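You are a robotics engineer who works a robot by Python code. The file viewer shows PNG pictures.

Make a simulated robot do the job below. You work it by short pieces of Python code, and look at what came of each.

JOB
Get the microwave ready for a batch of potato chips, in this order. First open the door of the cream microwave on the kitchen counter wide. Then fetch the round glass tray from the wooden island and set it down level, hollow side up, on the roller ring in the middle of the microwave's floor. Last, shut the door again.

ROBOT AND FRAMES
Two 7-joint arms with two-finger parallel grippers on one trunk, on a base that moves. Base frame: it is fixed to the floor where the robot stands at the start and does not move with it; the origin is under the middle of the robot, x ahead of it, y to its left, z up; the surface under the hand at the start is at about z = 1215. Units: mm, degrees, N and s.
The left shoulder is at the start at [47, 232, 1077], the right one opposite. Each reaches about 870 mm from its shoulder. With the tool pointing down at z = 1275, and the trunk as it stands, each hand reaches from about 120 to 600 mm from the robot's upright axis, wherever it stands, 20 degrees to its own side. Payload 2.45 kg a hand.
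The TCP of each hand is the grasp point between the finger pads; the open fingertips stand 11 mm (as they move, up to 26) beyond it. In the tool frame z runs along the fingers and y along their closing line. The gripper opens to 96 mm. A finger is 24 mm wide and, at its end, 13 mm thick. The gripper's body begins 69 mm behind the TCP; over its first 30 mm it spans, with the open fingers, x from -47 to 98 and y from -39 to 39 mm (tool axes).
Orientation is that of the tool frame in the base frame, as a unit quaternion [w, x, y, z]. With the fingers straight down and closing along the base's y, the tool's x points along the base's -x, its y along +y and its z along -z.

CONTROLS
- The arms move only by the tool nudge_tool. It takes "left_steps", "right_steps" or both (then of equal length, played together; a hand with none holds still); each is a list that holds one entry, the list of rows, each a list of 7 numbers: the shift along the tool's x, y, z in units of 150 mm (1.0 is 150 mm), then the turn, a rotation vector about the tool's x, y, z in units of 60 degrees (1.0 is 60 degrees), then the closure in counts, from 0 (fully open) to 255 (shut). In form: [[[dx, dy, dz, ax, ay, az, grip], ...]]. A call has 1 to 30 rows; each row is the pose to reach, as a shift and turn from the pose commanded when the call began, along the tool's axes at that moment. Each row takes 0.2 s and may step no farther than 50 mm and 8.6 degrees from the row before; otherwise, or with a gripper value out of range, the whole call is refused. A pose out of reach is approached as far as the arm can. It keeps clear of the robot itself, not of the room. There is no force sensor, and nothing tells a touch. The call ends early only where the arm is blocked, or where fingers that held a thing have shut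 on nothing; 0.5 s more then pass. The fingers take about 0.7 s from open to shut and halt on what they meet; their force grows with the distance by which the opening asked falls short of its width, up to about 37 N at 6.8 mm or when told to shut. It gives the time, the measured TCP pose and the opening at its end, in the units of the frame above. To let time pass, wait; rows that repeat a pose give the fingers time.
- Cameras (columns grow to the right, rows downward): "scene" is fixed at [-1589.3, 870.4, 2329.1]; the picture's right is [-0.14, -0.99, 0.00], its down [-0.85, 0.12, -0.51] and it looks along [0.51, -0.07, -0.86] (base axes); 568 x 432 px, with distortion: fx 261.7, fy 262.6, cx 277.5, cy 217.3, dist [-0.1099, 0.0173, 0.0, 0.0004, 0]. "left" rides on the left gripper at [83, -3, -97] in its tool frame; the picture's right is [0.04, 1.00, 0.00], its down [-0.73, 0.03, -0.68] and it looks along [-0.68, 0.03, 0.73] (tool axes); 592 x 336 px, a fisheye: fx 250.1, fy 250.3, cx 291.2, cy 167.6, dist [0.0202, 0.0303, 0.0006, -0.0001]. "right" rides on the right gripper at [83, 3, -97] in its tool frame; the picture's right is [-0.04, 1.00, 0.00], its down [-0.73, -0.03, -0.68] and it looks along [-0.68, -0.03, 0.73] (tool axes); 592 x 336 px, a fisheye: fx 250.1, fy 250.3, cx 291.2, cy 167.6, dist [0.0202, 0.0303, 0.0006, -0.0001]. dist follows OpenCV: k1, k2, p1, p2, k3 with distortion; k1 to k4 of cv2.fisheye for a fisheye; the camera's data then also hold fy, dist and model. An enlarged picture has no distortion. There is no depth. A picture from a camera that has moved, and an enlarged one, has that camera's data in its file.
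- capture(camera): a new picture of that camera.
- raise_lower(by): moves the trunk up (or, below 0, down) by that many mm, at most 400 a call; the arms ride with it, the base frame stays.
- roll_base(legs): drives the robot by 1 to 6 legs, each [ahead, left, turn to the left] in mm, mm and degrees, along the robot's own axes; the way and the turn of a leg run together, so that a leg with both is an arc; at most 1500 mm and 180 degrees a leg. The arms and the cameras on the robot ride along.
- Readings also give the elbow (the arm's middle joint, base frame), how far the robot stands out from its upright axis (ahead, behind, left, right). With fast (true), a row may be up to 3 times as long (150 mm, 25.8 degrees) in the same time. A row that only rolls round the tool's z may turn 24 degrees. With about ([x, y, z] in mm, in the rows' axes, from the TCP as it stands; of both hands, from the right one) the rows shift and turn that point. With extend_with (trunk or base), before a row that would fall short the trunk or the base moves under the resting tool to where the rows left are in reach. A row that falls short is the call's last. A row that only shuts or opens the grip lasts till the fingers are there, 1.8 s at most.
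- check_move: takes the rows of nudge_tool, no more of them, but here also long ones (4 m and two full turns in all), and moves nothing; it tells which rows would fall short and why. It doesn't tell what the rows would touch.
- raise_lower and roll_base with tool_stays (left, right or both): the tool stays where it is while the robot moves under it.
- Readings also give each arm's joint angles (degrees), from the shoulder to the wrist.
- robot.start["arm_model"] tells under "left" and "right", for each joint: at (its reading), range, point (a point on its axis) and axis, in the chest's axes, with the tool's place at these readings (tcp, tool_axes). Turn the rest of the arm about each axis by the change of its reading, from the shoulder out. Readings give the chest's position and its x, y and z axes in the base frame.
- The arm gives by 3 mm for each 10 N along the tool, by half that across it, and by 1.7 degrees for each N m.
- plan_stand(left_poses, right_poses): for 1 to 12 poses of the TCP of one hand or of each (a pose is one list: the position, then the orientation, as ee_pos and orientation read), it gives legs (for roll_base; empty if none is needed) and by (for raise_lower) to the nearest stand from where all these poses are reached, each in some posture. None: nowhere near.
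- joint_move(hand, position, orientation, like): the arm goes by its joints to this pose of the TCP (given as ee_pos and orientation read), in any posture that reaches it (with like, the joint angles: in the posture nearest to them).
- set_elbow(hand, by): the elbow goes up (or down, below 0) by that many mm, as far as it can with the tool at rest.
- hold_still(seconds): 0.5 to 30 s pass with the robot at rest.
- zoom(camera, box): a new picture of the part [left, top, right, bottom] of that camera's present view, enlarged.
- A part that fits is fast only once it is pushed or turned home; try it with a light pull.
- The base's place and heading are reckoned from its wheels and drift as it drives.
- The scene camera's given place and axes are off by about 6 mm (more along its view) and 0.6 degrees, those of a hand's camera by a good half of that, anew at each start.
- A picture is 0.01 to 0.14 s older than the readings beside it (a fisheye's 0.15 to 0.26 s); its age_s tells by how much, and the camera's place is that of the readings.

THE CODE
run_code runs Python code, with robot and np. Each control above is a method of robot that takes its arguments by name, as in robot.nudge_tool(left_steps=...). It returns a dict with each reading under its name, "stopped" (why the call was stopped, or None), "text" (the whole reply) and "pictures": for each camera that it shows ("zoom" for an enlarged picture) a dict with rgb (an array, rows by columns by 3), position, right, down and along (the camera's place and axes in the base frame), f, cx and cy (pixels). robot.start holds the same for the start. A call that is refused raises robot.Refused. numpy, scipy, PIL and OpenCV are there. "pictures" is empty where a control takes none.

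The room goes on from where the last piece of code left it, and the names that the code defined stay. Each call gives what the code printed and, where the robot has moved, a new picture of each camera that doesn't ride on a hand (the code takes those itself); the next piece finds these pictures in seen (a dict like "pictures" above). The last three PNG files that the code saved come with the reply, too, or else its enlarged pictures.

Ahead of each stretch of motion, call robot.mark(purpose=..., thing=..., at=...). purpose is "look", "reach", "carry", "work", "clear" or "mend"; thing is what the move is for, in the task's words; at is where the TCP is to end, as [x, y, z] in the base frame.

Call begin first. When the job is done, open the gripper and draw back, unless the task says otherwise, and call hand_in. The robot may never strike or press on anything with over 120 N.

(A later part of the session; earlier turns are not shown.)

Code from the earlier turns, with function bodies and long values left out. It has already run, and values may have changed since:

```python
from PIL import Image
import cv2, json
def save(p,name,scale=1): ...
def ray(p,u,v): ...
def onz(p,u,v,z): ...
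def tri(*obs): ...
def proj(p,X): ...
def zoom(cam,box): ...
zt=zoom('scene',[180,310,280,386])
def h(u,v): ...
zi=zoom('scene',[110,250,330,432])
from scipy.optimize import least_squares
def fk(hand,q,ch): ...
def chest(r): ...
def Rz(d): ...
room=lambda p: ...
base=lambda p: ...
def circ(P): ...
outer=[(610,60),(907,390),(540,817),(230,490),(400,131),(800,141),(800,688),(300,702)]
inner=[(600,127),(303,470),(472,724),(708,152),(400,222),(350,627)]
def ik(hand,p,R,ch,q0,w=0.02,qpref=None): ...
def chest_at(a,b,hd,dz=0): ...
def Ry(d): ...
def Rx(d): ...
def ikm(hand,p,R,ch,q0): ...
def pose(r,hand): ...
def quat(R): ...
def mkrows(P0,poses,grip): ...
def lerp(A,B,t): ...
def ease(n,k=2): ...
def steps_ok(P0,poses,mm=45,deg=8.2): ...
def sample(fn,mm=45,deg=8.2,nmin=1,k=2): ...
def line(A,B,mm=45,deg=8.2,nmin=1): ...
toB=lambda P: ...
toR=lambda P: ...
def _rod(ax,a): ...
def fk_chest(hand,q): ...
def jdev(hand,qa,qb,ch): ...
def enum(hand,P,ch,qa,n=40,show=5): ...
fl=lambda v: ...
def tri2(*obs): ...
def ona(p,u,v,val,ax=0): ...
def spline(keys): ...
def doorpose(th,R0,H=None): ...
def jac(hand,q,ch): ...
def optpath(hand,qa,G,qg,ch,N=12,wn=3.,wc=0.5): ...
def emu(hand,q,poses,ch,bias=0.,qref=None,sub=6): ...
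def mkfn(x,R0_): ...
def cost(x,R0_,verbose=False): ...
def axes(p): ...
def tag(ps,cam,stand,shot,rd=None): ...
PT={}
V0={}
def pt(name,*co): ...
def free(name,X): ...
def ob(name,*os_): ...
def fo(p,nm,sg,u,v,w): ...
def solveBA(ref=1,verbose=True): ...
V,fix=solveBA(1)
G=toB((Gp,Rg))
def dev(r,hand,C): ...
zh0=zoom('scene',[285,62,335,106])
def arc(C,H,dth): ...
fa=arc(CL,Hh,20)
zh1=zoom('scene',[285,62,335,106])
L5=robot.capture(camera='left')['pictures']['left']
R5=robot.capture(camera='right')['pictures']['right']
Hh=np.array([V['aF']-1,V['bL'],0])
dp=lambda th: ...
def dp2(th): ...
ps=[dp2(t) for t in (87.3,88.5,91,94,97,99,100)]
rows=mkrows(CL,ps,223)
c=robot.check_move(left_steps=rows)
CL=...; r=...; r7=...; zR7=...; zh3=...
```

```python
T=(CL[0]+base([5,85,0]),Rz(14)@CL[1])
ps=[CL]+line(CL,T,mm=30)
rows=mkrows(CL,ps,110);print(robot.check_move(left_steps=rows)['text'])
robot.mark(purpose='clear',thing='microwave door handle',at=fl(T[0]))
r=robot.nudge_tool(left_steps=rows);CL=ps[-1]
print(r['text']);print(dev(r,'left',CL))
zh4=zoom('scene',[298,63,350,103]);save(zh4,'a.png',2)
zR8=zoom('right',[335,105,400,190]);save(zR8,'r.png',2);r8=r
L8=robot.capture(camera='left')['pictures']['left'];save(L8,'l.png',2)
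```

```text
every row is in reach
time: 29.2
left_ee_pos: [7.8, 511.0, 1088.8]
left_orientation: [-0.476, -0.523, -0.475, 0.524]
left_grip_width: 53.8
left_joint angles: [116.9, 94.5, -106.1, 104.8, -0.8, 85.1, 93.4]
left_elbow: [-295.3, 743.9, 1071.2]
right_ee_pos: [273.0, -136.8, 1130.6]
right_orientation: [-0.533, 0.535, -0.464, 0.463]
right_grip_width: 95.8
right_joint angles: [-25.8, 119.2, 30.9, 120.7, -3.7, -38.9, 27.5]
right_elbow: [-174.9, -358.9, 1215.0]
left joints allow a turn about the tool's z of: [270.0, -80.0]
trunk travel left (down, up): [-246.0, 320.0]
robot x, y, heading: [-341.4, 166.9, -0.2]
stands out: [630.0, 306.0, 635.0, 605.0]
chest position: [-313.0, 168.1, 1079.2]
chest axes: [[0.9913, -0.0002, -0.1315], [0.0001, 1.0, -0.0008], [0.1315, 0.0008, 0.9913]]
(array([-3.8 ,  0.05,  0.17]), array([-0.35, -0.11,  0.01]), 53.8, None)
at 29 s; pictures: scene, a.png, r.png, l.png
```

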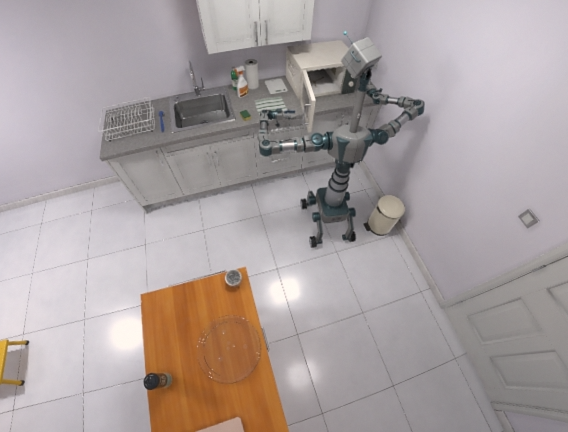

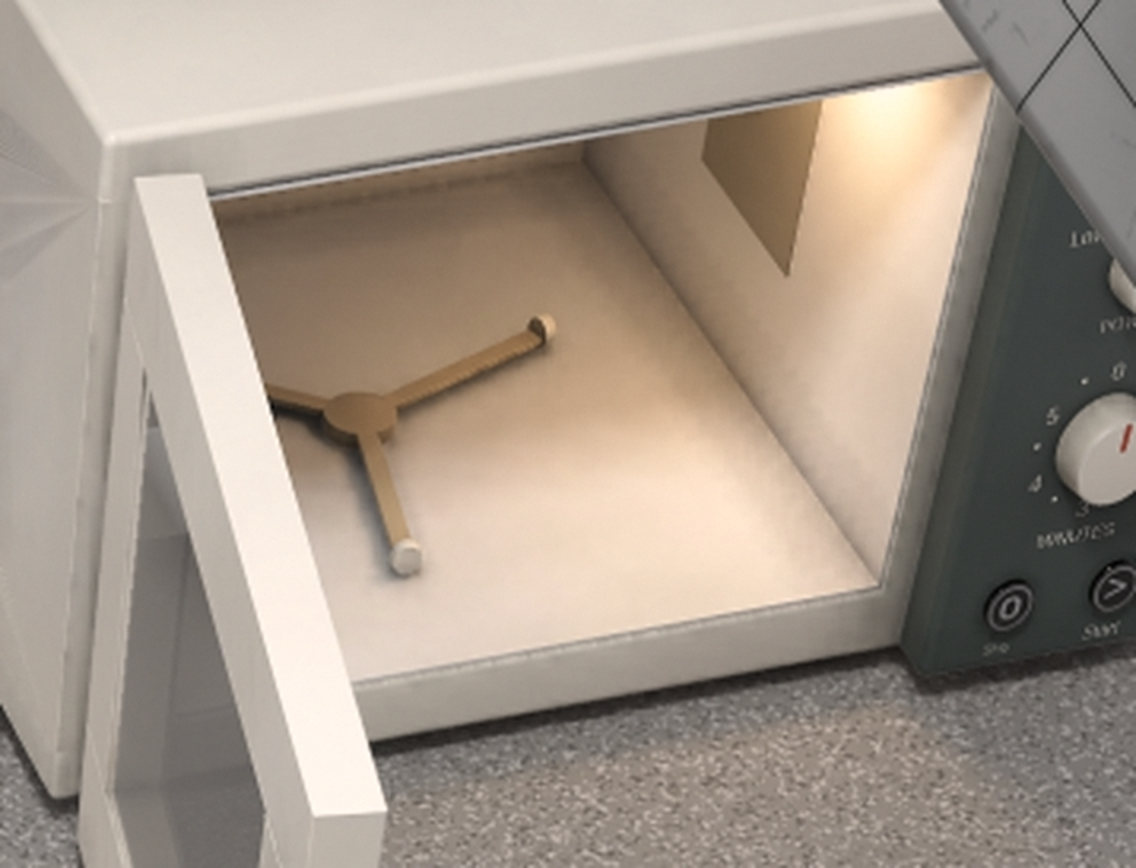

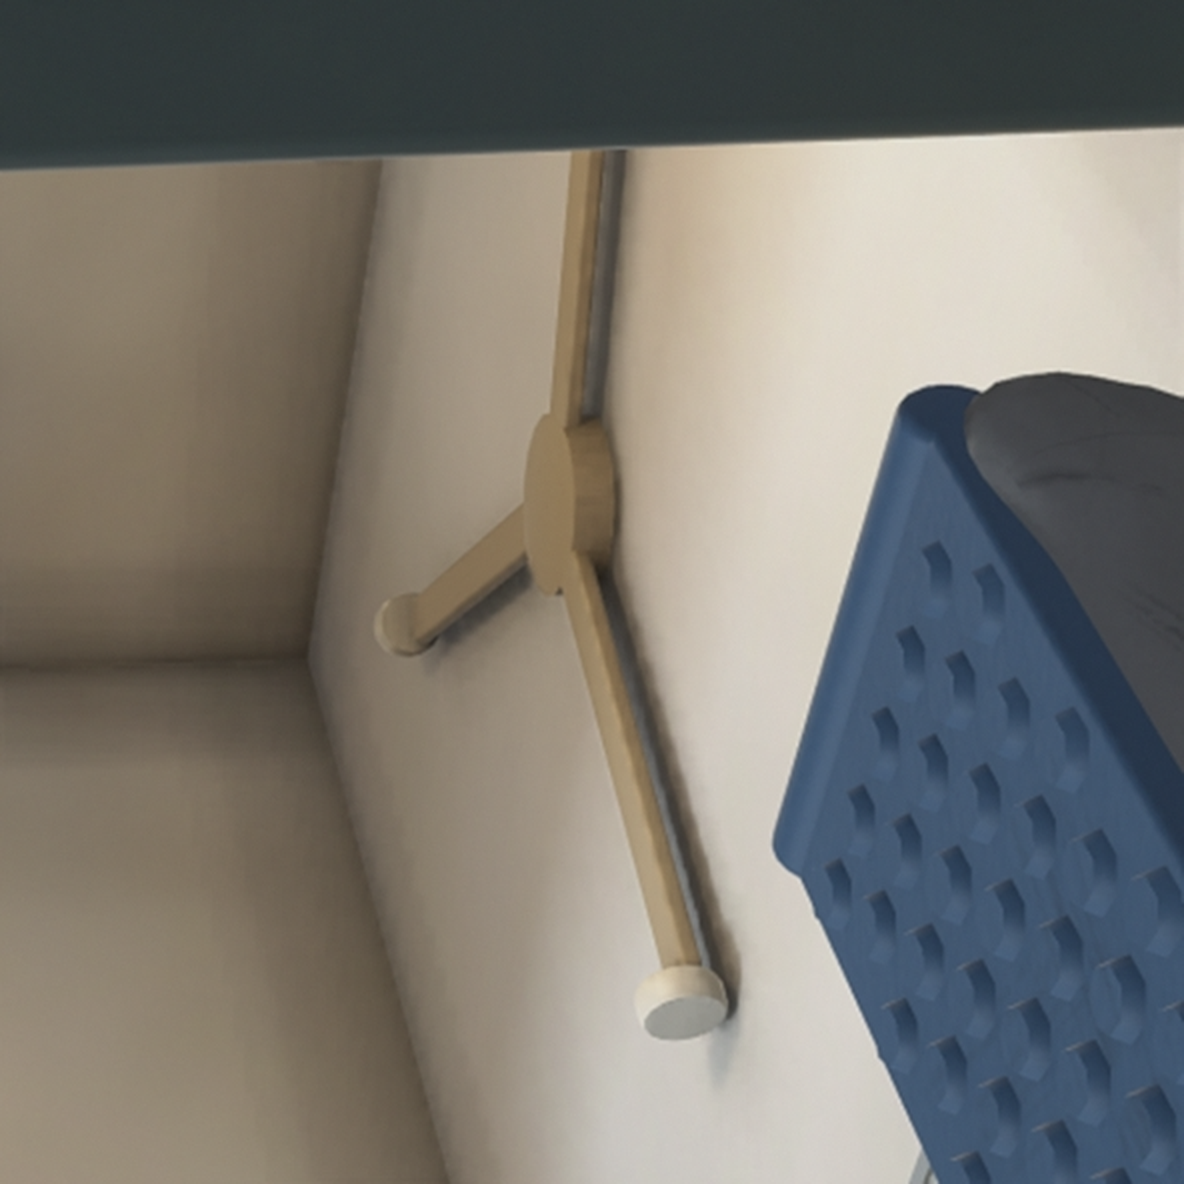

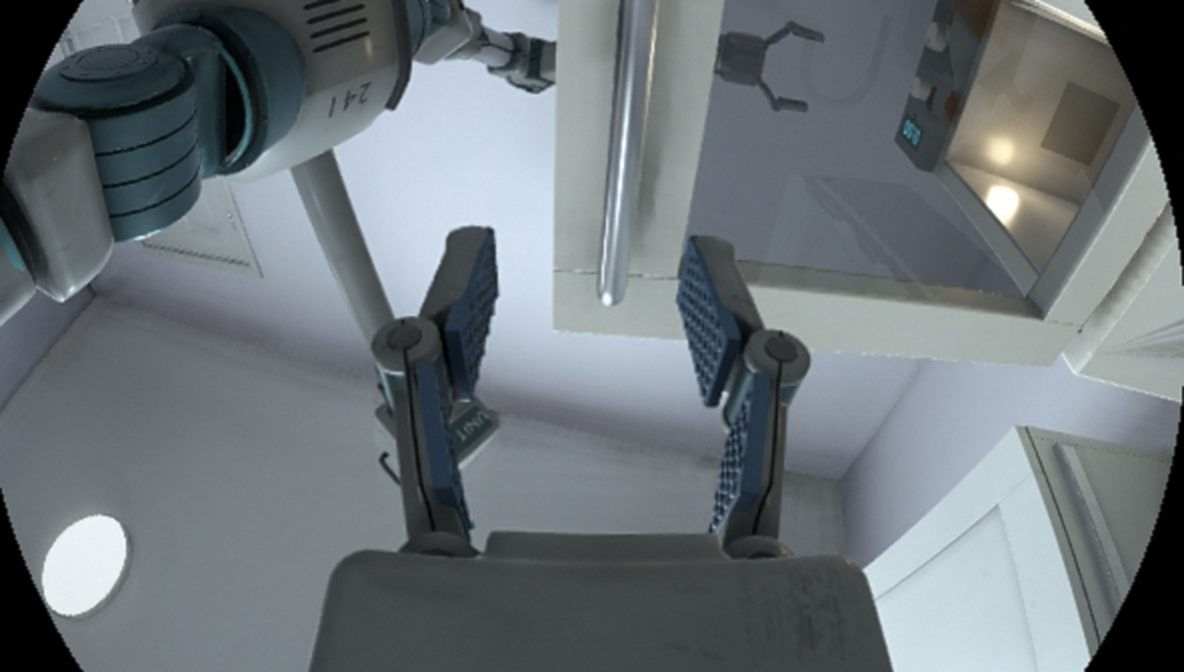

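```python
tag([zR7],'right',1,'R7',r7);tag([zR8],'right',1,'R8',r8);tag([zh3,zh4],'scene',0,None)
aC=('aC',454);cL=('cL',295);cR=('cR',-70);cF=('cF',955);cT=('cT',1185);aD=('aD',800)
pt('cfl',aC,cL,cF);pt('cfr',aC,cR,cF);pt('ctl',aC,cL,cT);pt('ctr',aC,cR,cT);pt('bfl',aD,cL,cF);pt('bfr',aD,cR,cF);pt('btl',aD,cL,cT);pt('btr',aD,cR,cT)
pt('hub',('ha',630),('hb',115),('hz',967))
V0.update(rr=100,rphi=180,rz=963)
for k in range(3): PT['rol%d'%k]=(lambda k:lambda V:np.array([V['ha']+V['rr']*np.cos(np.radians(V['rphi']+120*k)),V['hb']+V['rr']*np.sin(np.radians(V['rphi']+120*k)),V['rz']]))(k)
ob('cfl',(zR7,*h(917,945)));ob('ctl',(zR7,*h(309,958)));ob('bfl',(zR7,*h(748,338),1.5),(zR8,*h(309,658),2));ob('btl',(zR7,*h(331,352),1.5))
ob('cfr',(zh4,*h(880,586)));ob('ctr',(zh4,*h(992,70),2));ob('bfr',(zh4,*h(583,158),2))
ob('hub',(zh4,*h(360,412)),(zR8,*h(550,504)),(zR7,*h(865,264)))
ob('rol0',(zh4,*h(405,556)),(zR8,*h(682,1002)),(zR7,*h(928,507)));ob('rol1',(zh4,*h(542,329)));ob('rol2',(zR8,*h(405,625)),(zR7,*h(795,323)))
ob('dot1',(zh4,*h(1085,381)));ob('dot3',(zh4,*h(1037,446)))
V,fix=solveBA(1)
RM=Rz(V['yaw'])
zt_=fix(zt);zi_=fix(zi)
for zz in (900,930):
    print(zz,circ([room(onz(zt_,*h(*p),zz)) for p in outer])[:2],circ([room(onz(zt_,*h(*p),zz)) for p in inner])[:2])
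    print([room(onz(zt_,*h(*p),zz)) for p in [(868,0),(1075,867),(586,387)]],[room(onz(zi_,*h(*p),zz)) for p in [(712,69),(255,194),(660,120)]])
za=zoom('scene',[235,325,280,359]);save(za,'a.png',2)
za2=zoom('scene',[192,340,240,386]);save(za2,'b.png',2)
```

```text
outlier dtr R2 2.2
  outlier dbl R1 3.9
  outlier wbl R1 2.9
  outlier wbl L0 2.7
  outlier wbr R0 2.3
  outlier wbr R1 4.7
  outlier bar0 R2 11.2
  outlier bar1 L3 20.8
  outlier t1 L0 3.0
  outlier t3 None 2.0
  outlier hub None 2.1
  outlier hub R8 4.4
{'aF': 426.83, 'bR': -86.89, 'zT': 1213.26, 'bL': 316.54, 'zB': 926.06, 'bWL': 265.5, 'zWT': 1166.68, 'bWR': -17.67, 'zWB': 981.36, 'aK': 452.9, 'd1b': -134.92, 'd1z': 1058.45, 'd2b': -165.65, 'd3b': -119.57, 'd3z': 1031.68, 'aH': 387.76, 'bH': -56.05, 'barz0': 1094.79, 'barz1': 1060.56, 'barz2': 1003.59, 'barz3': 1079.2, 'ta': -47.17, 'tb': 247.65, 'tb2': -352.51, 'ta2': -647.52, 'dx': 11.4, 'dy': 61.68, 'dz': -34.53, 'px': 11.65, 'pz': 10.2, 'yaw': 7.38, 'aC': 452.07, 'cL': 292.31, 'cF': 957.04, 'cR': -72.35, 'cT': 1183.35, 'aD': 803.65, 'ha': 631.0, 'hb': 110.46, 'hz': 964.7, 'rr': 111.2, 'rphi': 171.0, 'rz': 966.63, 'left0': -1.7, 'left1': -2.13, 'left2': -0.77, 'left3': 0.35, 'left4': 0.2, 'left5': -0.18, 'right0': 2.79, 'right1': -5.92, 'right2': 0.49, 'right3': 0.09, 'right4': -0.19, 'right5': 0.3, 'scene0': 1.65, 'scene1': -0.4, 'scene2': 1.51, 'scene3': 0.2, 'scene4': 0.14, 'scene5': 0.71, 'st0_0': 1.17, 'st0_1': -0.29, 'st0_2': -0.27}
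900 (array([-1295.32,  1287.28]), np.float64(161.54637125423304)) (array([-1297.17,  1283.76]), np.float64(130.24185802491974))
[array([-1150.23,  1103.39,   900.  ]), array([-1536.27,  1105.08,   900.  ]), array([-1285.75,  1277.56,   900.  ])] [array([-897.43, 1103.79,  900.  ]), array([-894.59, 1715.02,  900.  ]), array([-948.  , 1187.34,  900.  ])]
930 (array([-1298.73,  1282.76]), np.float64(158.15256745111515)) (array([-1300.54,  1279.31]), np.float64(127.50570672881484))
[array([-1156.68,  1102.73,   930.  ]), array([-1534.62,  1104.38,   930.  ]), array([-1289.36,  1273.24,   930.  ])] [array([-909.19, 1103.12,  930.  ]), array([-906.41, 1701.51,  930.  ]), array([-958.71, 1184.91,  930.  ])]
at 29 s; pictures: a.png, b.png
```

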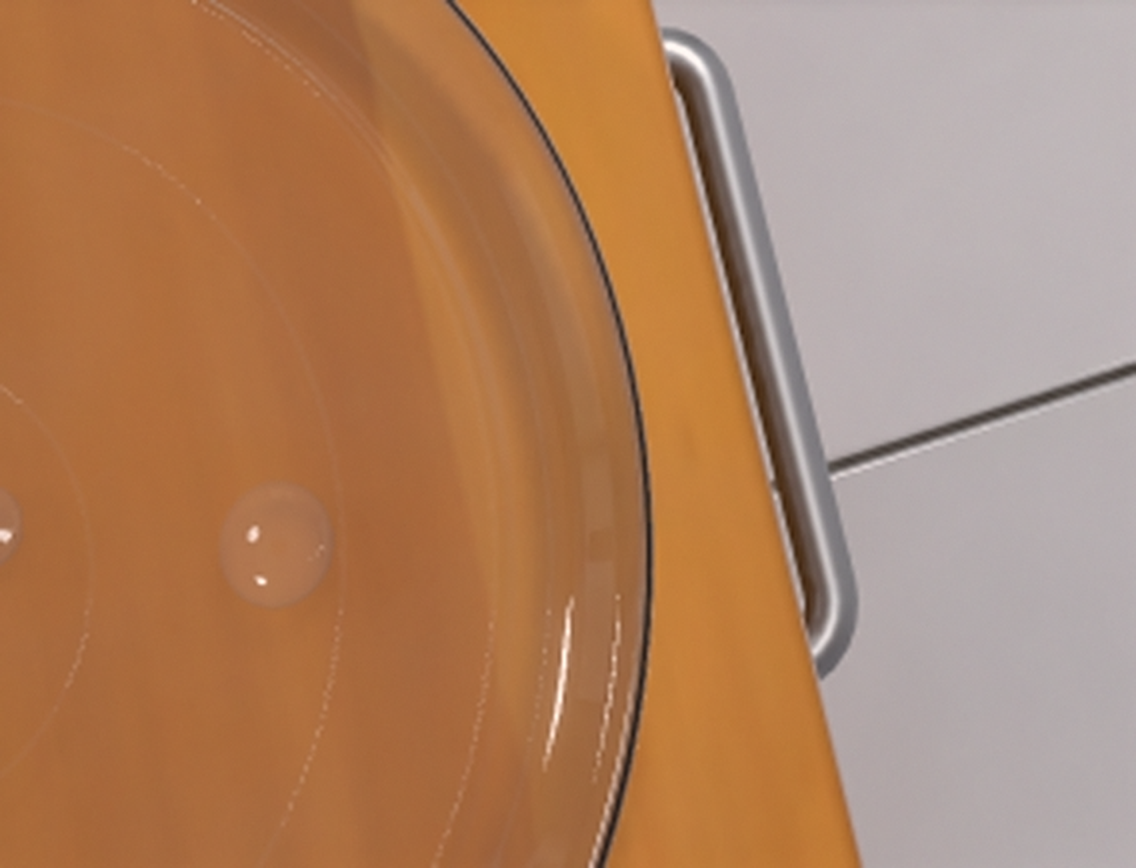

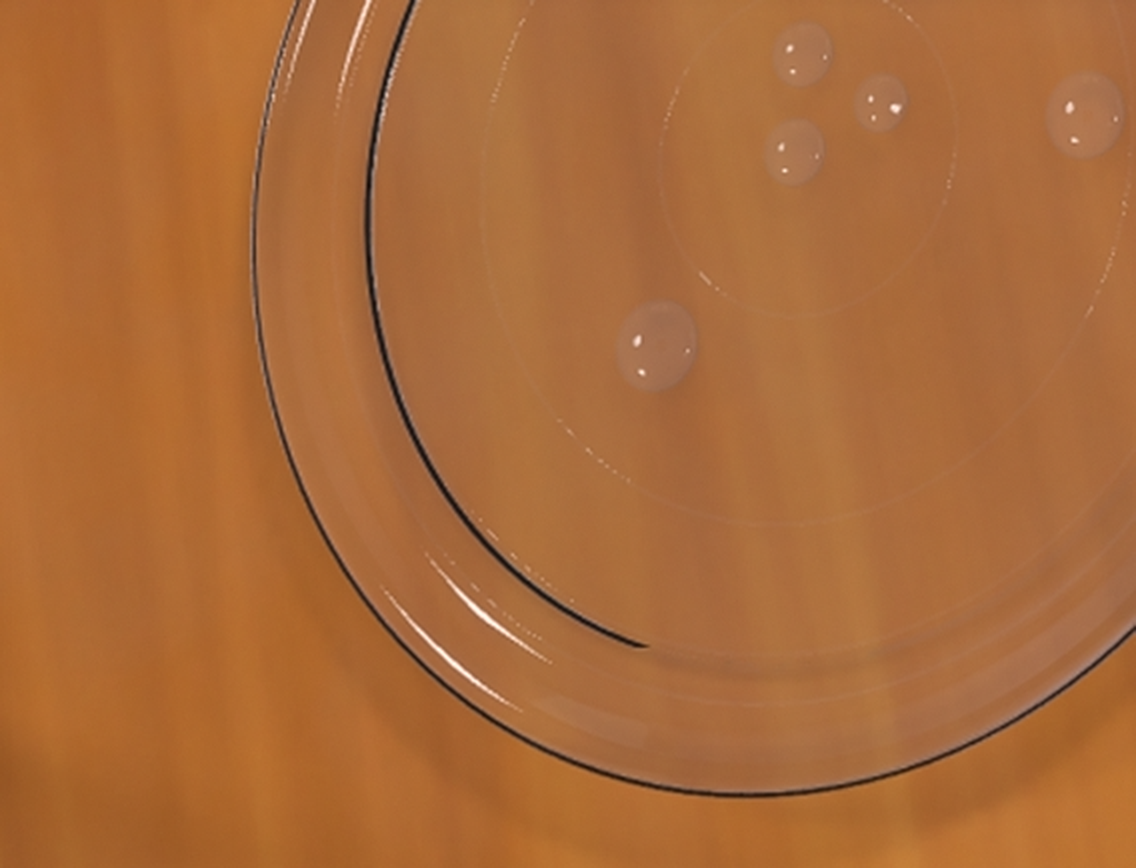

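```python
def rpose(r):
    x,y,hd=r['robot x, y, heading'];p=room([x,y,0]);return np.array([p[0],p[1],hd-np.degrees(np.arctan2(RM[1,0],RM[0,0]))])
def leg(A,B):
    d=Rz(-A[2])@np.array([B[0]-A[0],B[1]-A[1],0]);t=B[2]-A[2];hh=np.radians(t)/2
    d=Rz(-t/2)@d*(hh/np.sin(hh) if abs(hh)>1e-6 else 1);return fl([d[0],d[1],t])
A=rpose(r);B=[-1100,270,A[2]];C=[-1428,463,90]
legs=[leg(A,B),leg(B,C)];print(A,legs)
robot.mark(purpose='reach',thing='round glass tray',at=fl(base([-1298,1125,930])))
r=robot.roll_base(legs=legs);print(r['text'],rpose(r));r9=r
R9=robot.capture(camera='right')['pictures']['right'];save(R9,'r.png',2)
L9=robot.capture(camera='left')['pictures']['left'];save(L9,'l.png',2)
```

```text
[-317.14  209.36   -7.58] [[-784.0200951359018, -43.14040449973502, 0.0], [-135.37478993095243, 408.94960230182767, 97.57859321093943]]
time: 37.4
left_ee_pos: [-1867.9, 557.5, 1086.9]
left_orientation: [0.708, -0.023, 0.706, 0.023]
left_grip_width: 53.8
left_joint angles: [116.9, 94.5, -106.1, 105.2, -0.9, 84.7, 93.5]
left_elbow: [-2050.0, 223.1, 1072.3]
right_ee_pos: [-1271.5, 925.3, 1130.0]
right_orientation: [-0.698, 0.7, 0.107, -0.105]
right_grip_width: 95.8
right_joint angles: [-25.8, 118.9, 30.8, 120.6, -3.9, -38.8, 27.6]
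right_elbow: [-977.9, 517.0, 1210.6]
trunk travel left (down, up): [-247.0, 319.0]
robot x, y, heading: [-1469.7, 264.1, 99.4]
stands out: [629.0, 311.0, 639.0, 603.0]
chest position: [-1480.4, 294.7, 1079.2]
chest axes: [[-0.1586, 0.9786, -0.1311], [-0.987, -0.1604, -0.0036], [-0.0246, 0.1289, 0.9914]]
cut short: leg 2 [-1423.61   450.66    92.02]
at 37 s; pictures: scene, r.png, l.png
```

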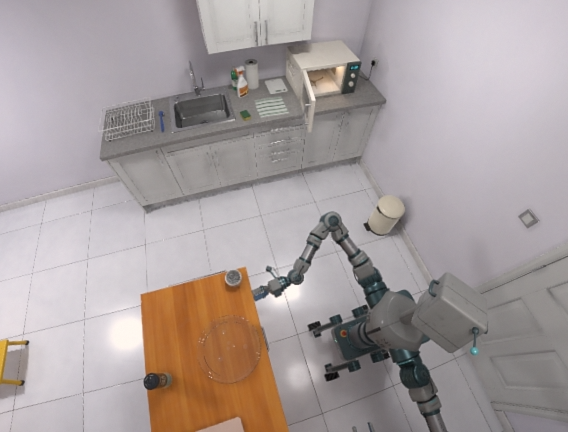

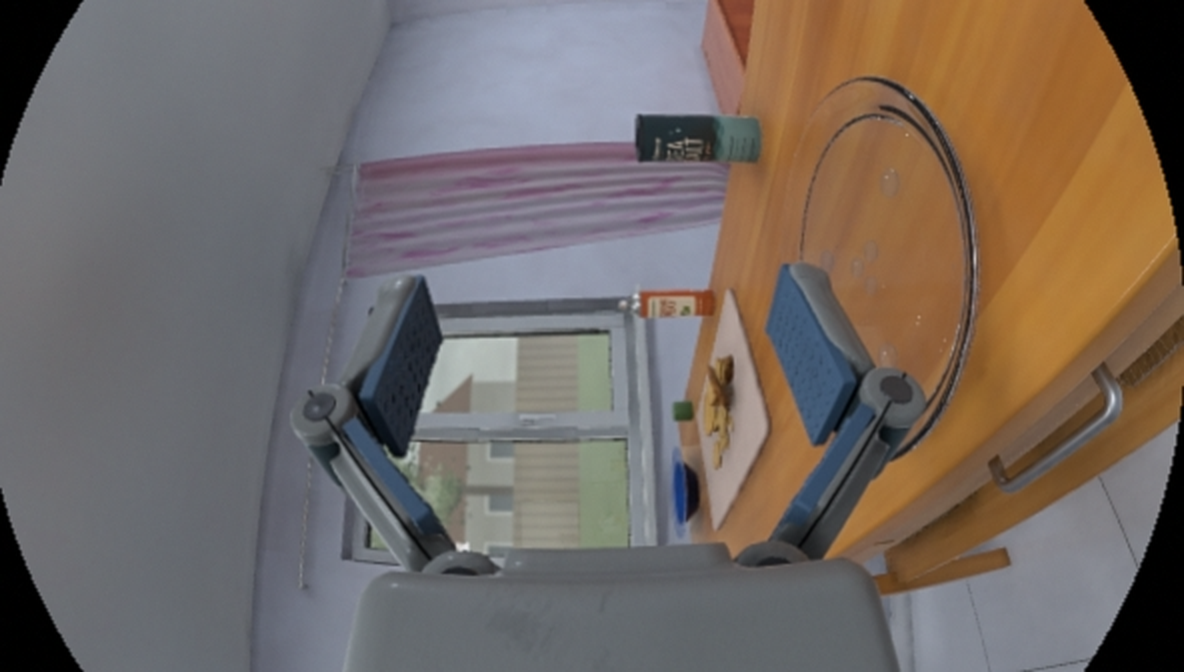

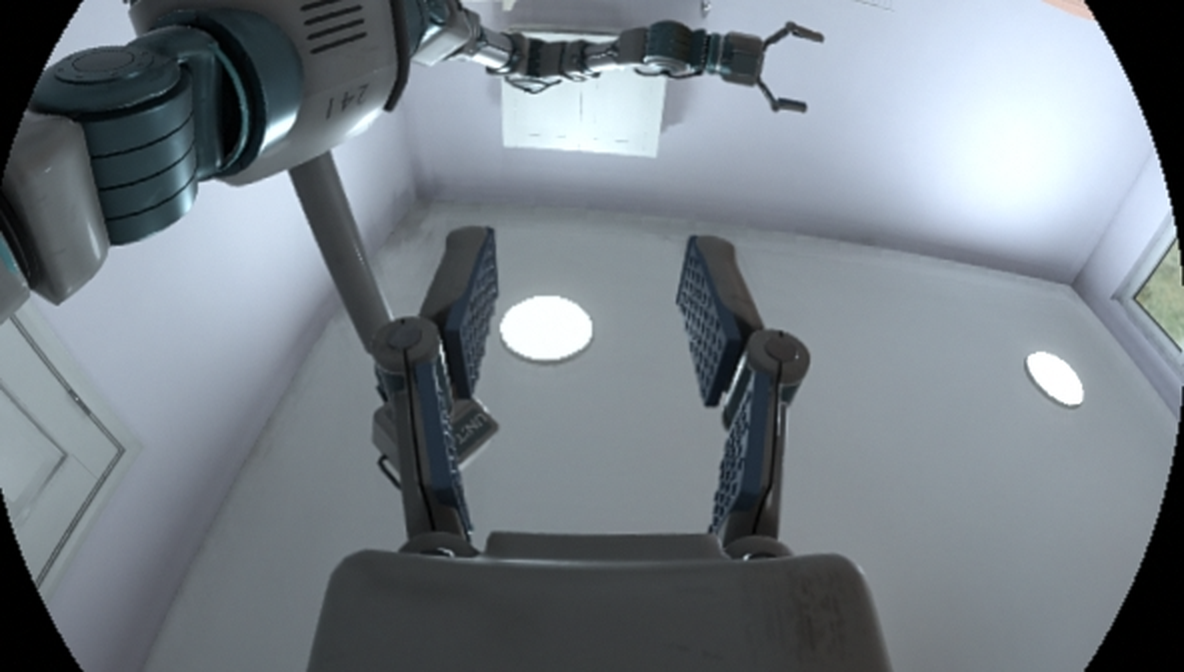

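```python
print({k:v for k,v in r.items() if k not in('text','pictures')})
za=zoom('scene',[280,290,520,432]);save(za,'a.png',2)
zR9=zoom('right',[380,30,500,235]);save(zR9,'r.png',2)
zL9=zoom('left',[380,0,560,10]);save(zL9,'l.png',2)
print(proj(L9,[base([-1298,1283,930])]))
```

```text
{'stopped': None, 'time': 37.4, 'left_ee_pos': [-1867.9, 557.5, 1086.9], 'left_orientation': [0.708, -0.023, 0.706, 0.023], 'left_grip_width': 53.8, 'left_joint angles': [116.9, 94.5, -106.1, 105.2, -0.9, 84.7, 93.5], 'left_elbow': [-2050.0, 223.1, 1072.3], 'right_ee_pos': [-1271.5, 925.3, 1130.0], 'right_orientation': [-0.698, 0.7, 0.107, -0.105], 'right_grip_width': 95.8, 'right_joint angles': [-25.8, 118.9, 30.8, 120.6, -3.9, -38.8, 27.6], 'right_elbow': [-977.9, 517.0, 1210.6], 'trunk travel left (down, up)': [-247.0, 319.0], 'robot x, y, heading': [-1469.7, 264.1, 99.4], 'stands out': [629.0, 311.0, 639.0, 603.0], 'chest position': [-1480.4, 294.7, 1079.2], 'chest axes': [[-0.1586, 0.9786, -0.1311], [-0.987, -0.1604, -0.0036], [-0.0246, 0.1289, 0.9914]], 'cut short': 'leg 2'}
[[516.41  -8.62]]
at 37 s; pictures: a.png, r.png, l.png
```

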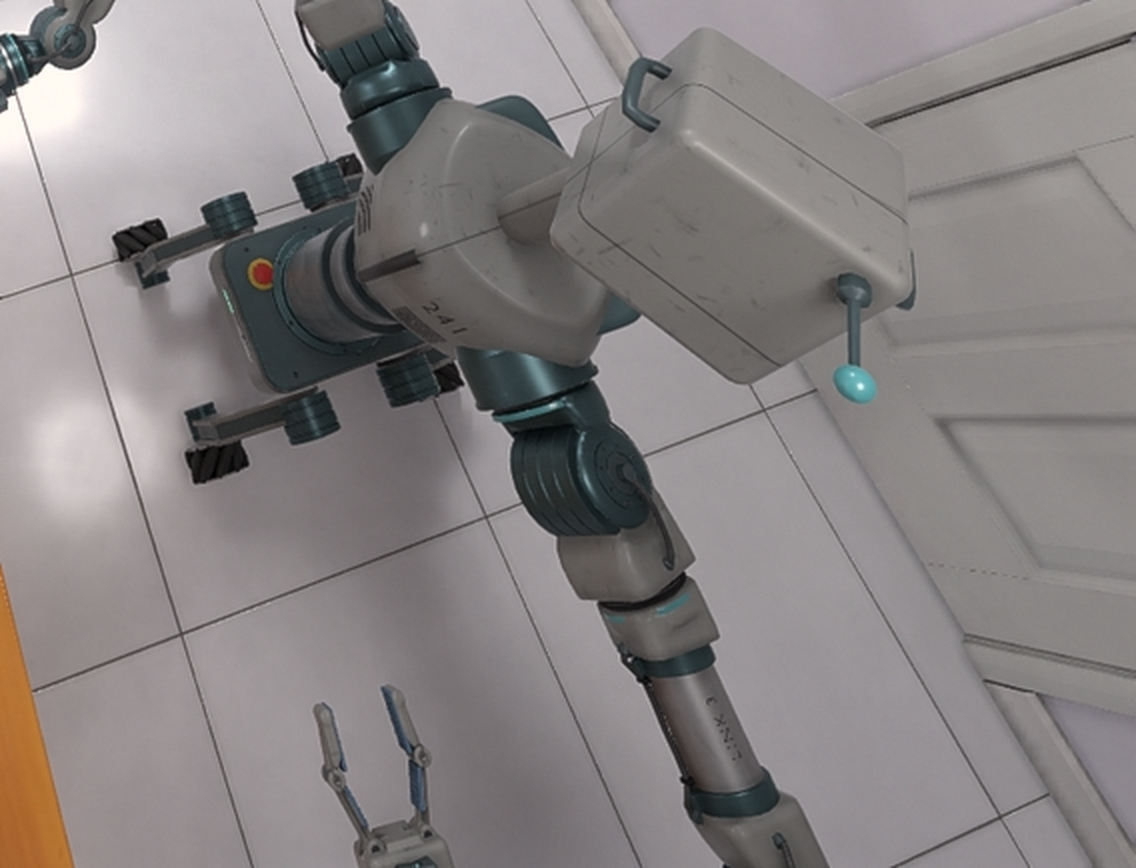

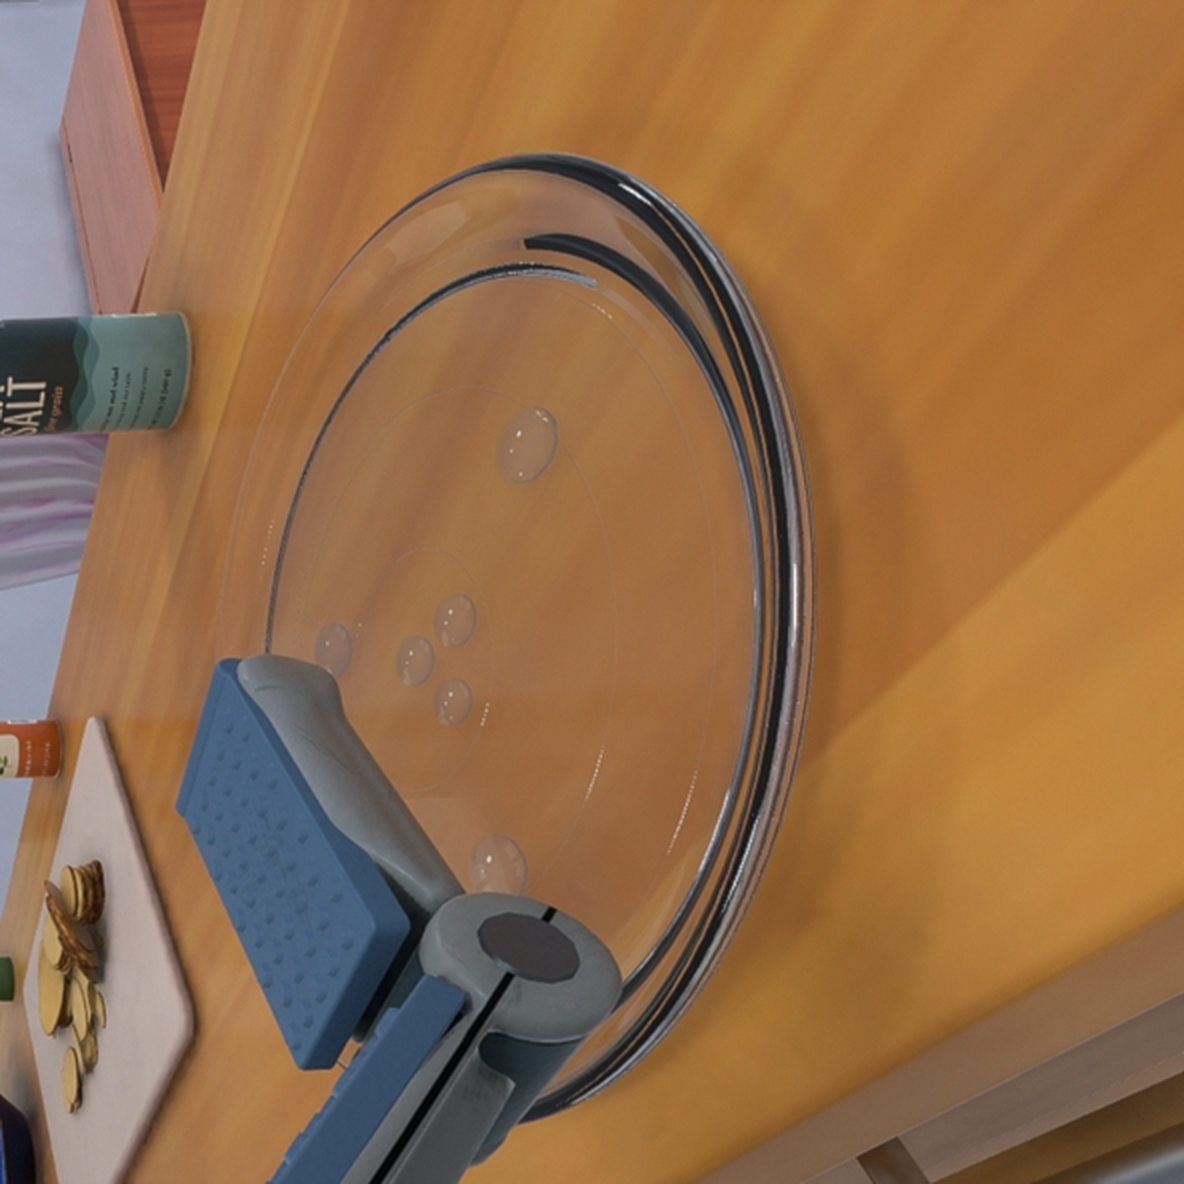

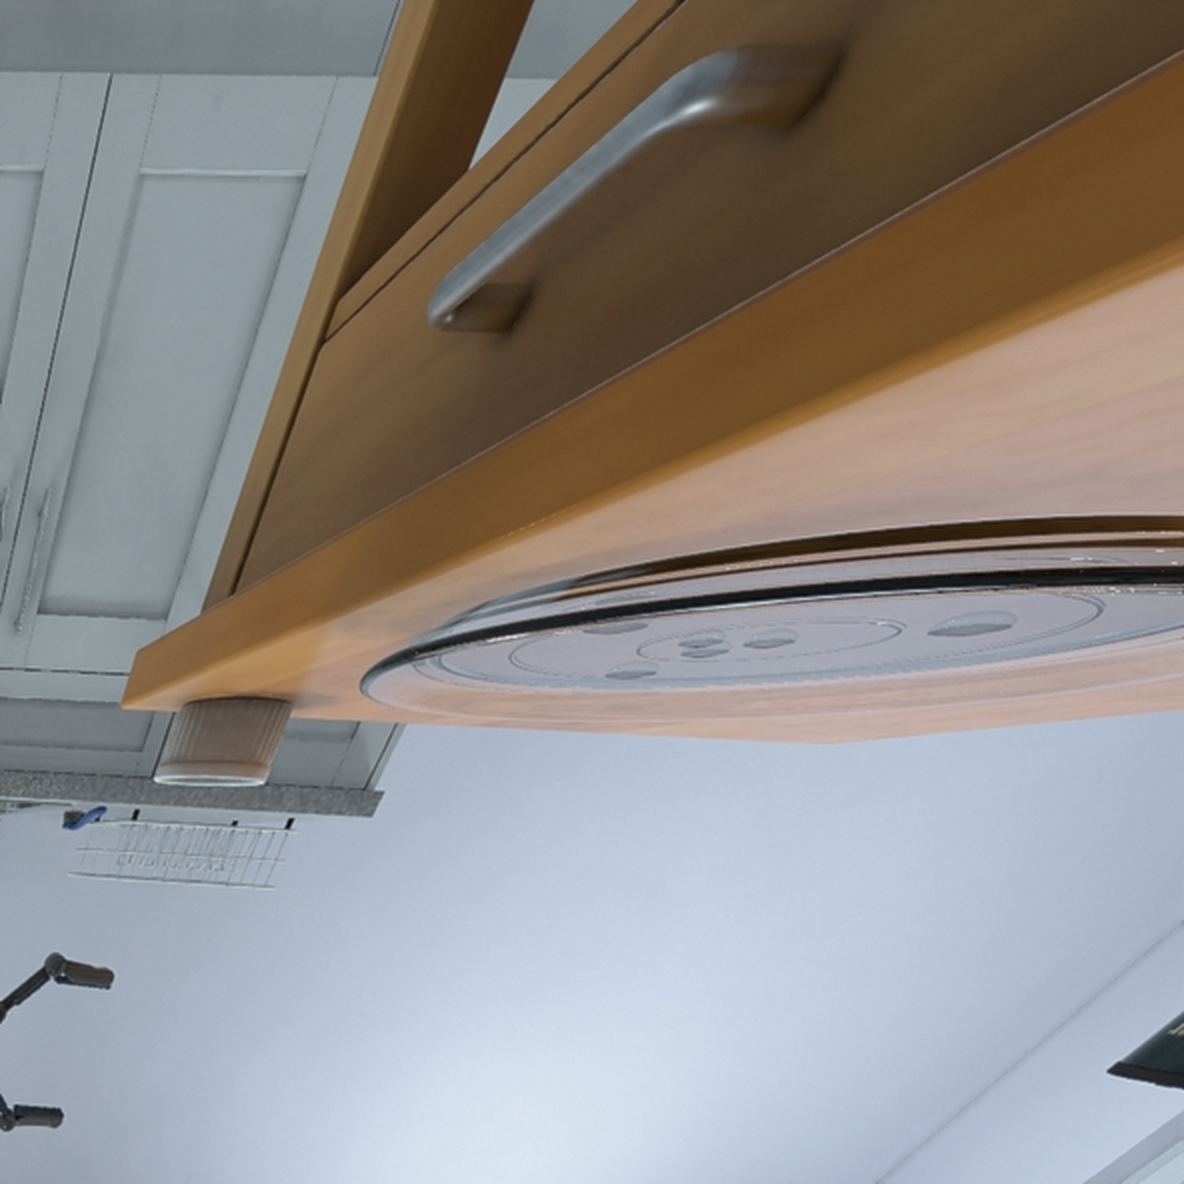

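```python
def view(p,target,f,W=1100,H=700):
    o=np.array(p['position'],float);al=np.array(target,float)-o;al/=np.linalg.norm(al)
    ri=np.cross(al,[0,0,1.]);ri/=np.linalg.norm(ri);dn=np.cross(al,ri)
    q=dict(p);q.update(right=ri,down=dn,along=al,f=f,fy=f,cx=W/2,cy=H/2,model=None)
    u,v=np.meshgrid(np.arange(W),np.arange(H));D=((u-W/2)/f)[...,None]*ri+((v-H/2)/f)[...,None]*dn+al
    m=proj(p,o+100*D.reshape(-1,3)).reshape(H,W,2).astype(np.float32)
    q['rgb']=cv2.remap(p['rgb'],m[...,0],m[...,1],cv2.INTER_CUBIC);return q
o,d=ray(zL9,*h(440,650));uv=proj(L9,[o+d*700])[0];print(uv)
zA=zoom('left',[int(uv[0]-16),max(0,int(uv[1]-10)),int(uv[0]+16),int(uv[1]+10)]);print(zA['f'])
vA=view(zA,o+d*700,7000);save(vA,'a.png')
vB=view(zL9,base([-1298,1283,920]),1700);save(vB,'b.png')
tag([R9,zR9],'right',2,'R9',r9);tag([L9,zL9,zA,vA,vB],'left',2,'L9',r9)
for n,o in dict(s1=[(zt,*h(571,357)),(zR9,*h(456,620)),(zL9,*h(700,651))],s2=[(zt,*h(620,387)),(zR9,*h(453,702)),(zL9,*h(703,644))],s3=[(zt,*h(566,418)),(zR9,*h(415,661)),(zL9,*h(772,640))],b1=[(zt,*h(521,239)),(zR9,*h(528,445)),(zL9,*h(630,673))],b2=[(zt,*h(746,395)),(zR9,*h(498,868)),(zL9,*h(615,627))],b3=[(zt,*h(481,538)),(zR9,*h(334,651)),(zL9,*h(972,626))]).items():
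    o=[(fix(a[0]),a[1],a[2]) for a in o];X,e=tri(*o[1:]);X2,e2=tri(*o);print(n,room(X),e,room(X2),e2)
```

```text
[468.06 -32.26]
Traceback (most recent call last):
  File "code34", line 10, in <module>
    zA=zoom('left',[int(uv[0]-16),max(0,int(uv[1]-10)),int(uv[0]+16),int(uv[1]+10)]);print(zA['f'])
  File "code2", line 30, in zoom
    def zoom(cam,box): return robot.zoom(camera=cam,box=box)['pictures']['zoom']
                              ~~~~~~~~~~^^^^^^^^^^^^^^^^^^^^
Refused: -22 is not a number from 0 to 336
at 37 s; pictures: none, as the robot has not moved
```

```python
zA=zoom('left',[410,0,515,8]);print(zA['f'])
vA=view(zA,o+d*700,5000);save(vA,'a.png')
vB=view(zL9,base([-1298,1283,920]),1700);save(vB,'b.png')
tag([R9,zR9],'right',2,'R9',r9);tag([L9,zL9,zA,vA,vB],'left',2,'L9',r9)
BUMP=dict(s1=[(zt,*h(571,357)),(zR9,*h(456,620)),(zL9,*h(700,651))],s2=[(zt,*h(620,387)),(zR9,*h(453,702)),(zL9,*h(703,644))],s3=[(zt,*h(566,418)),(zR9,*h(415,661)),(zL9,*h(772,640))],b1=[(zt,*h(521,239)),(zR9,*h(528,445)),(zL9,*h(630,673))],b2=[(zt,*h(746,395)),(zR9,*h(498,868)),(zL9,*h(615,627))],b3=[(zt,*h(481,538)),(zR9,*h(334,651)),(zL9,*h(972,626))])
for n,oo in BUMP.items():
    oo=[(fix(a[0]),a[1],a[2]) for a in oo];X,e=tri(*oo[1:]);X2,e2=tri(*oo);print(n,room(X),e,room(X2),e2)
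```

```text
720.8
s1 [-1291.43  1262.6    913.2 ] [0.3, 0.3] [-1281.91  1270.58   913.98] [13.0, 12.5, 2.1]
s2 [-1311.96  1244.59   913.19] [1.5, 1.5] [-1301.59  1251.49   914.35] [12.5, 12.4, 2.3]
s3 [-1318.3  1270.6   912.6] [0.7, 0.7] [-1307.85  1278.28   913.59] [13.3, 12.9, 2.4]
b1 [-1234.81  1277.31   913.08] [0.8, 0.8] [-1224.83  1285.2    913.81] [13.3, 12.9, 1.5]
b2 [-1328.41  1187.22   912.81] [0.6, 0.6] [-1319.22  1193.94   913.88] [11.1, 10.9, 2.1]
b3 [-1357.41  1316.4    912.18] [1.1, 1.1] [-1346.73  1325.17   912.99] [14.4, 13.9, 2.4]
at 37 s; pictures: a.png, b.png
```

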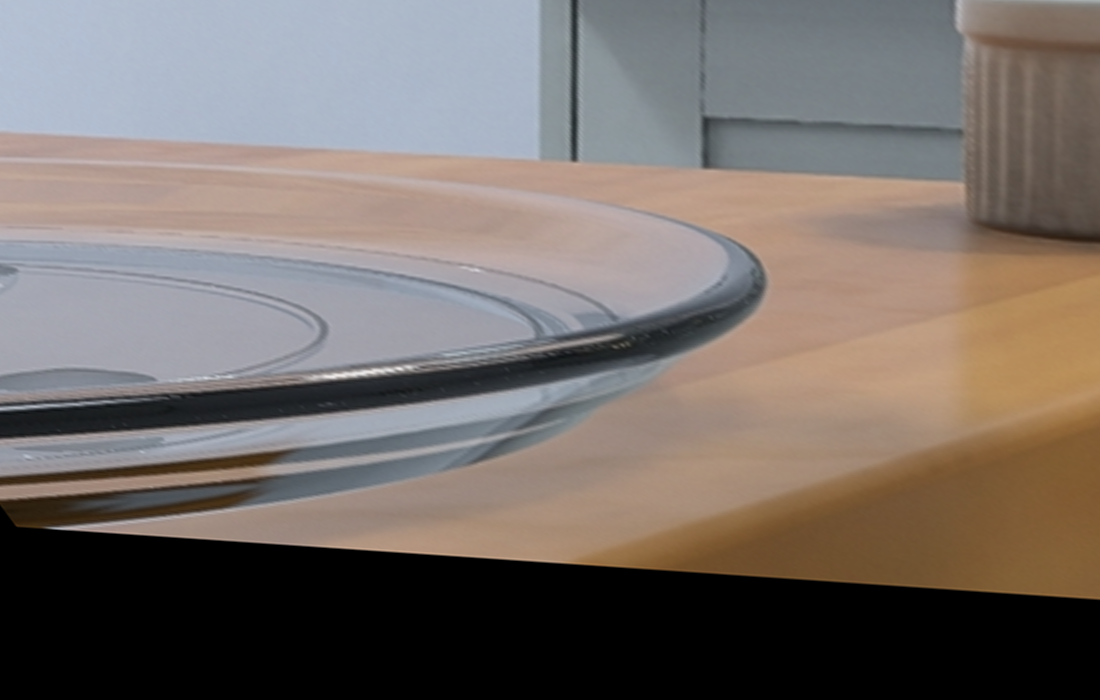

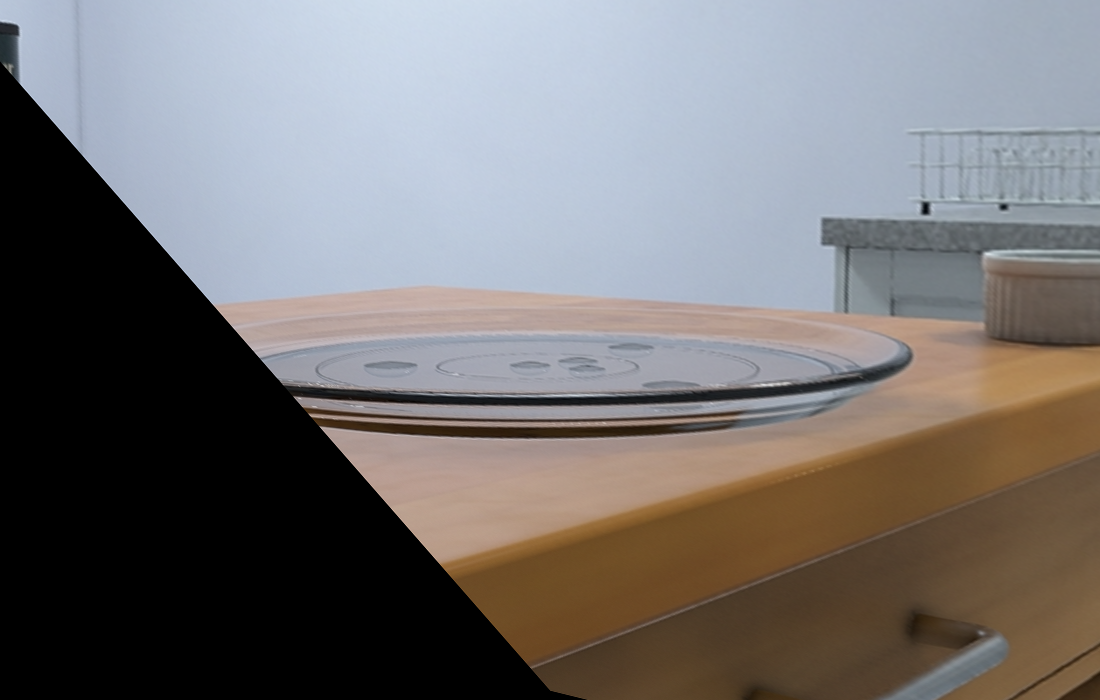

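```python
fR=fix(zR9);fA=fix(vA);fB=fix(vB)
def rray(p,u,v):
    o,d=ray(p,u,v);return room(o),room(d)
def plane(p,a,b):
    o,d1=rray(p,*a);_,d2=rray(p,*b);n=np.cross(d1,d2);n/=np.linalg.norm(n);return n,n@o
n1,c1=plane(fR,h(700,1183),h(1183,910));n2,c2=plane(fB,(460,567),(1099,367))
for a in(-1400,-1300,-1200): print('edge',np.linalg.solve([n1,n2,[1,0,0]],[c1,c2,a]))
ang=np.linspace(0,2*np.pi,3000)
def cdist(o,d,c,rr,z):
    P=np.c_[c[0]+rr*np.cos(ang),c[1]+rr*np.sin(ang),np.full(len(ang),z)]-o
    return np.linalg.norm(np.cross(P,d),axis=1).min()
def sdist(o,d,c,rr,z):
    X=o+d*(z-o[2])/d[2];return cdist(o,d,c,rr,z)*np.sign(np.linalg.norm(X[:2]-c)-rr)
sil=[rray(fR,*h(*p)) for p in[(545,152),(400,210),(300,336),(217,640),(690,218),(560,1112),(650,1050)]]+[rray(fB,*p) for p in[(550,405),(400,402),(750,399),(914,355),(550,306),(350,308)]]+[rray(fA,*p) for p in[(766,283),(100,432),(400,396),(100,161),(500,189),(660,215)]]
rr=least_squares(lambda x:[sdist(o,d,x[:2],x[2],x[3])-x[4] for o,d in sil]+[(x[4]-2.5)*2],[-1316,1269,156,928,2.5]);print(rr.x,rr.fun);TC=rr.x[:2];RIM=rr.x
foot=[rray(fB,*p) for p in[(560,437),(400,433),(750,425)]]+[rray(fA,*p) for p in[(150,518),(470,467),(570,425)]]
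rr=least_squares(lambda x:[sdist(o,d,TC,x[0],x[1]) for o,d in foot],[130,905]);print(rr.x,rr.fun)
inn=[rray(fR,*h(*p)) for p in[(525,265),(400,321),(310,462),(268,640),(595,280)]]
rr=least_squares(lambda x:[sdist(o,d,TC,x[0],x[1]) for o,d in inn],[130,905]);print('inner dark',rr.x,rr.fun)
mid=[rray(fR,*h(*p)) for p in[(530,243),(620,258),(700,340),(750,490),(757,620),(735,790),(680,915)]]
rr=least_squares(lambda x:[sdist(o,d,TC,x[0],x[1]) for o,d in mid],[130,905]);print('mid dark',rr.x,rr.fun)
ln=[rray(fA,*p) for p in[(200,237),(400,257),(500,274),(580,297),(615,318),(20,229)]]
rr=least_squares(lambda x:[sdist(o,d,TC,x[0],x[1]) for o,d in ln],[130,905]);print('line',rr.x,rr.fun)
for p in [(590,408),(630,390),(670,366),(690,351),(720,335)]:
    o,d=rray(fA,*p);print(p,[(z,round(float(np.linalg.norm((o+d*(z-o[2])/d[2])[:2]-TC)),1)) for z in (908,912,916,920,924,928)])
z1=zoom('right',[410,30,460,70]);z1['tool']=zR9['tool'];save(z1,'a.png',2)
```

```text
edge [-1400.    1082.69   905.32]
edge [-1300.    1085.74   906.8 ]
edge [-1200.    1088.79   908.28]
[-1316.24  1263.88   152.78   922.95     3.1 ] [ 0.06 -0.01 -0.18 -0.13 -0.54 -0.58 -1.03  0.31  0.48  0.96  1.19  0.29  2.46  0.45  0.47 -0.32 -0.34 -0.6  -0.54  1.2 ]
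[130.83 904.49] [-0.15  0.21 -0.42  0.09  0.34 -0.09]
inner dark [127.48 911.89] [-0.11  0.35 -0.35  0.14 -0.05]
mid dark [134.17 914.37] [-0.95  1.3   1.14 -0.04 -0.75 -0.25 -0.64]
line [134.59 915.26] [ 0.22 -0.07 -0.19 -0.24  0.21  0.17]
(590, 408) [(908, 135.1), (912, 144.7), (916, 158.8), (920, 176.2), (924, 196.2), (928, 217.9)]
(630, 390) [(908, 137.4), (912, 143.3), (916, 154.5), (920, 169.9), (924, 188.5), (928, 209.4)]
(670, 366) [(908, 143.0), (912, 143.5), (916, 150.1), (920, 162.0), (924, 178.1), (928, 197.6)]
(690, 351) [(908, 148.5), (912, 145.4), (916, 148.6), (920, 157.8), (924, 172.0), (928, 190.2)]
(720, 335) [(908, 158.0), (912, 150.9), (916, 150.2), (920, 155.9), (924, 167.4), (928, 183.6)]
at 37 s; pictures: a.png
```

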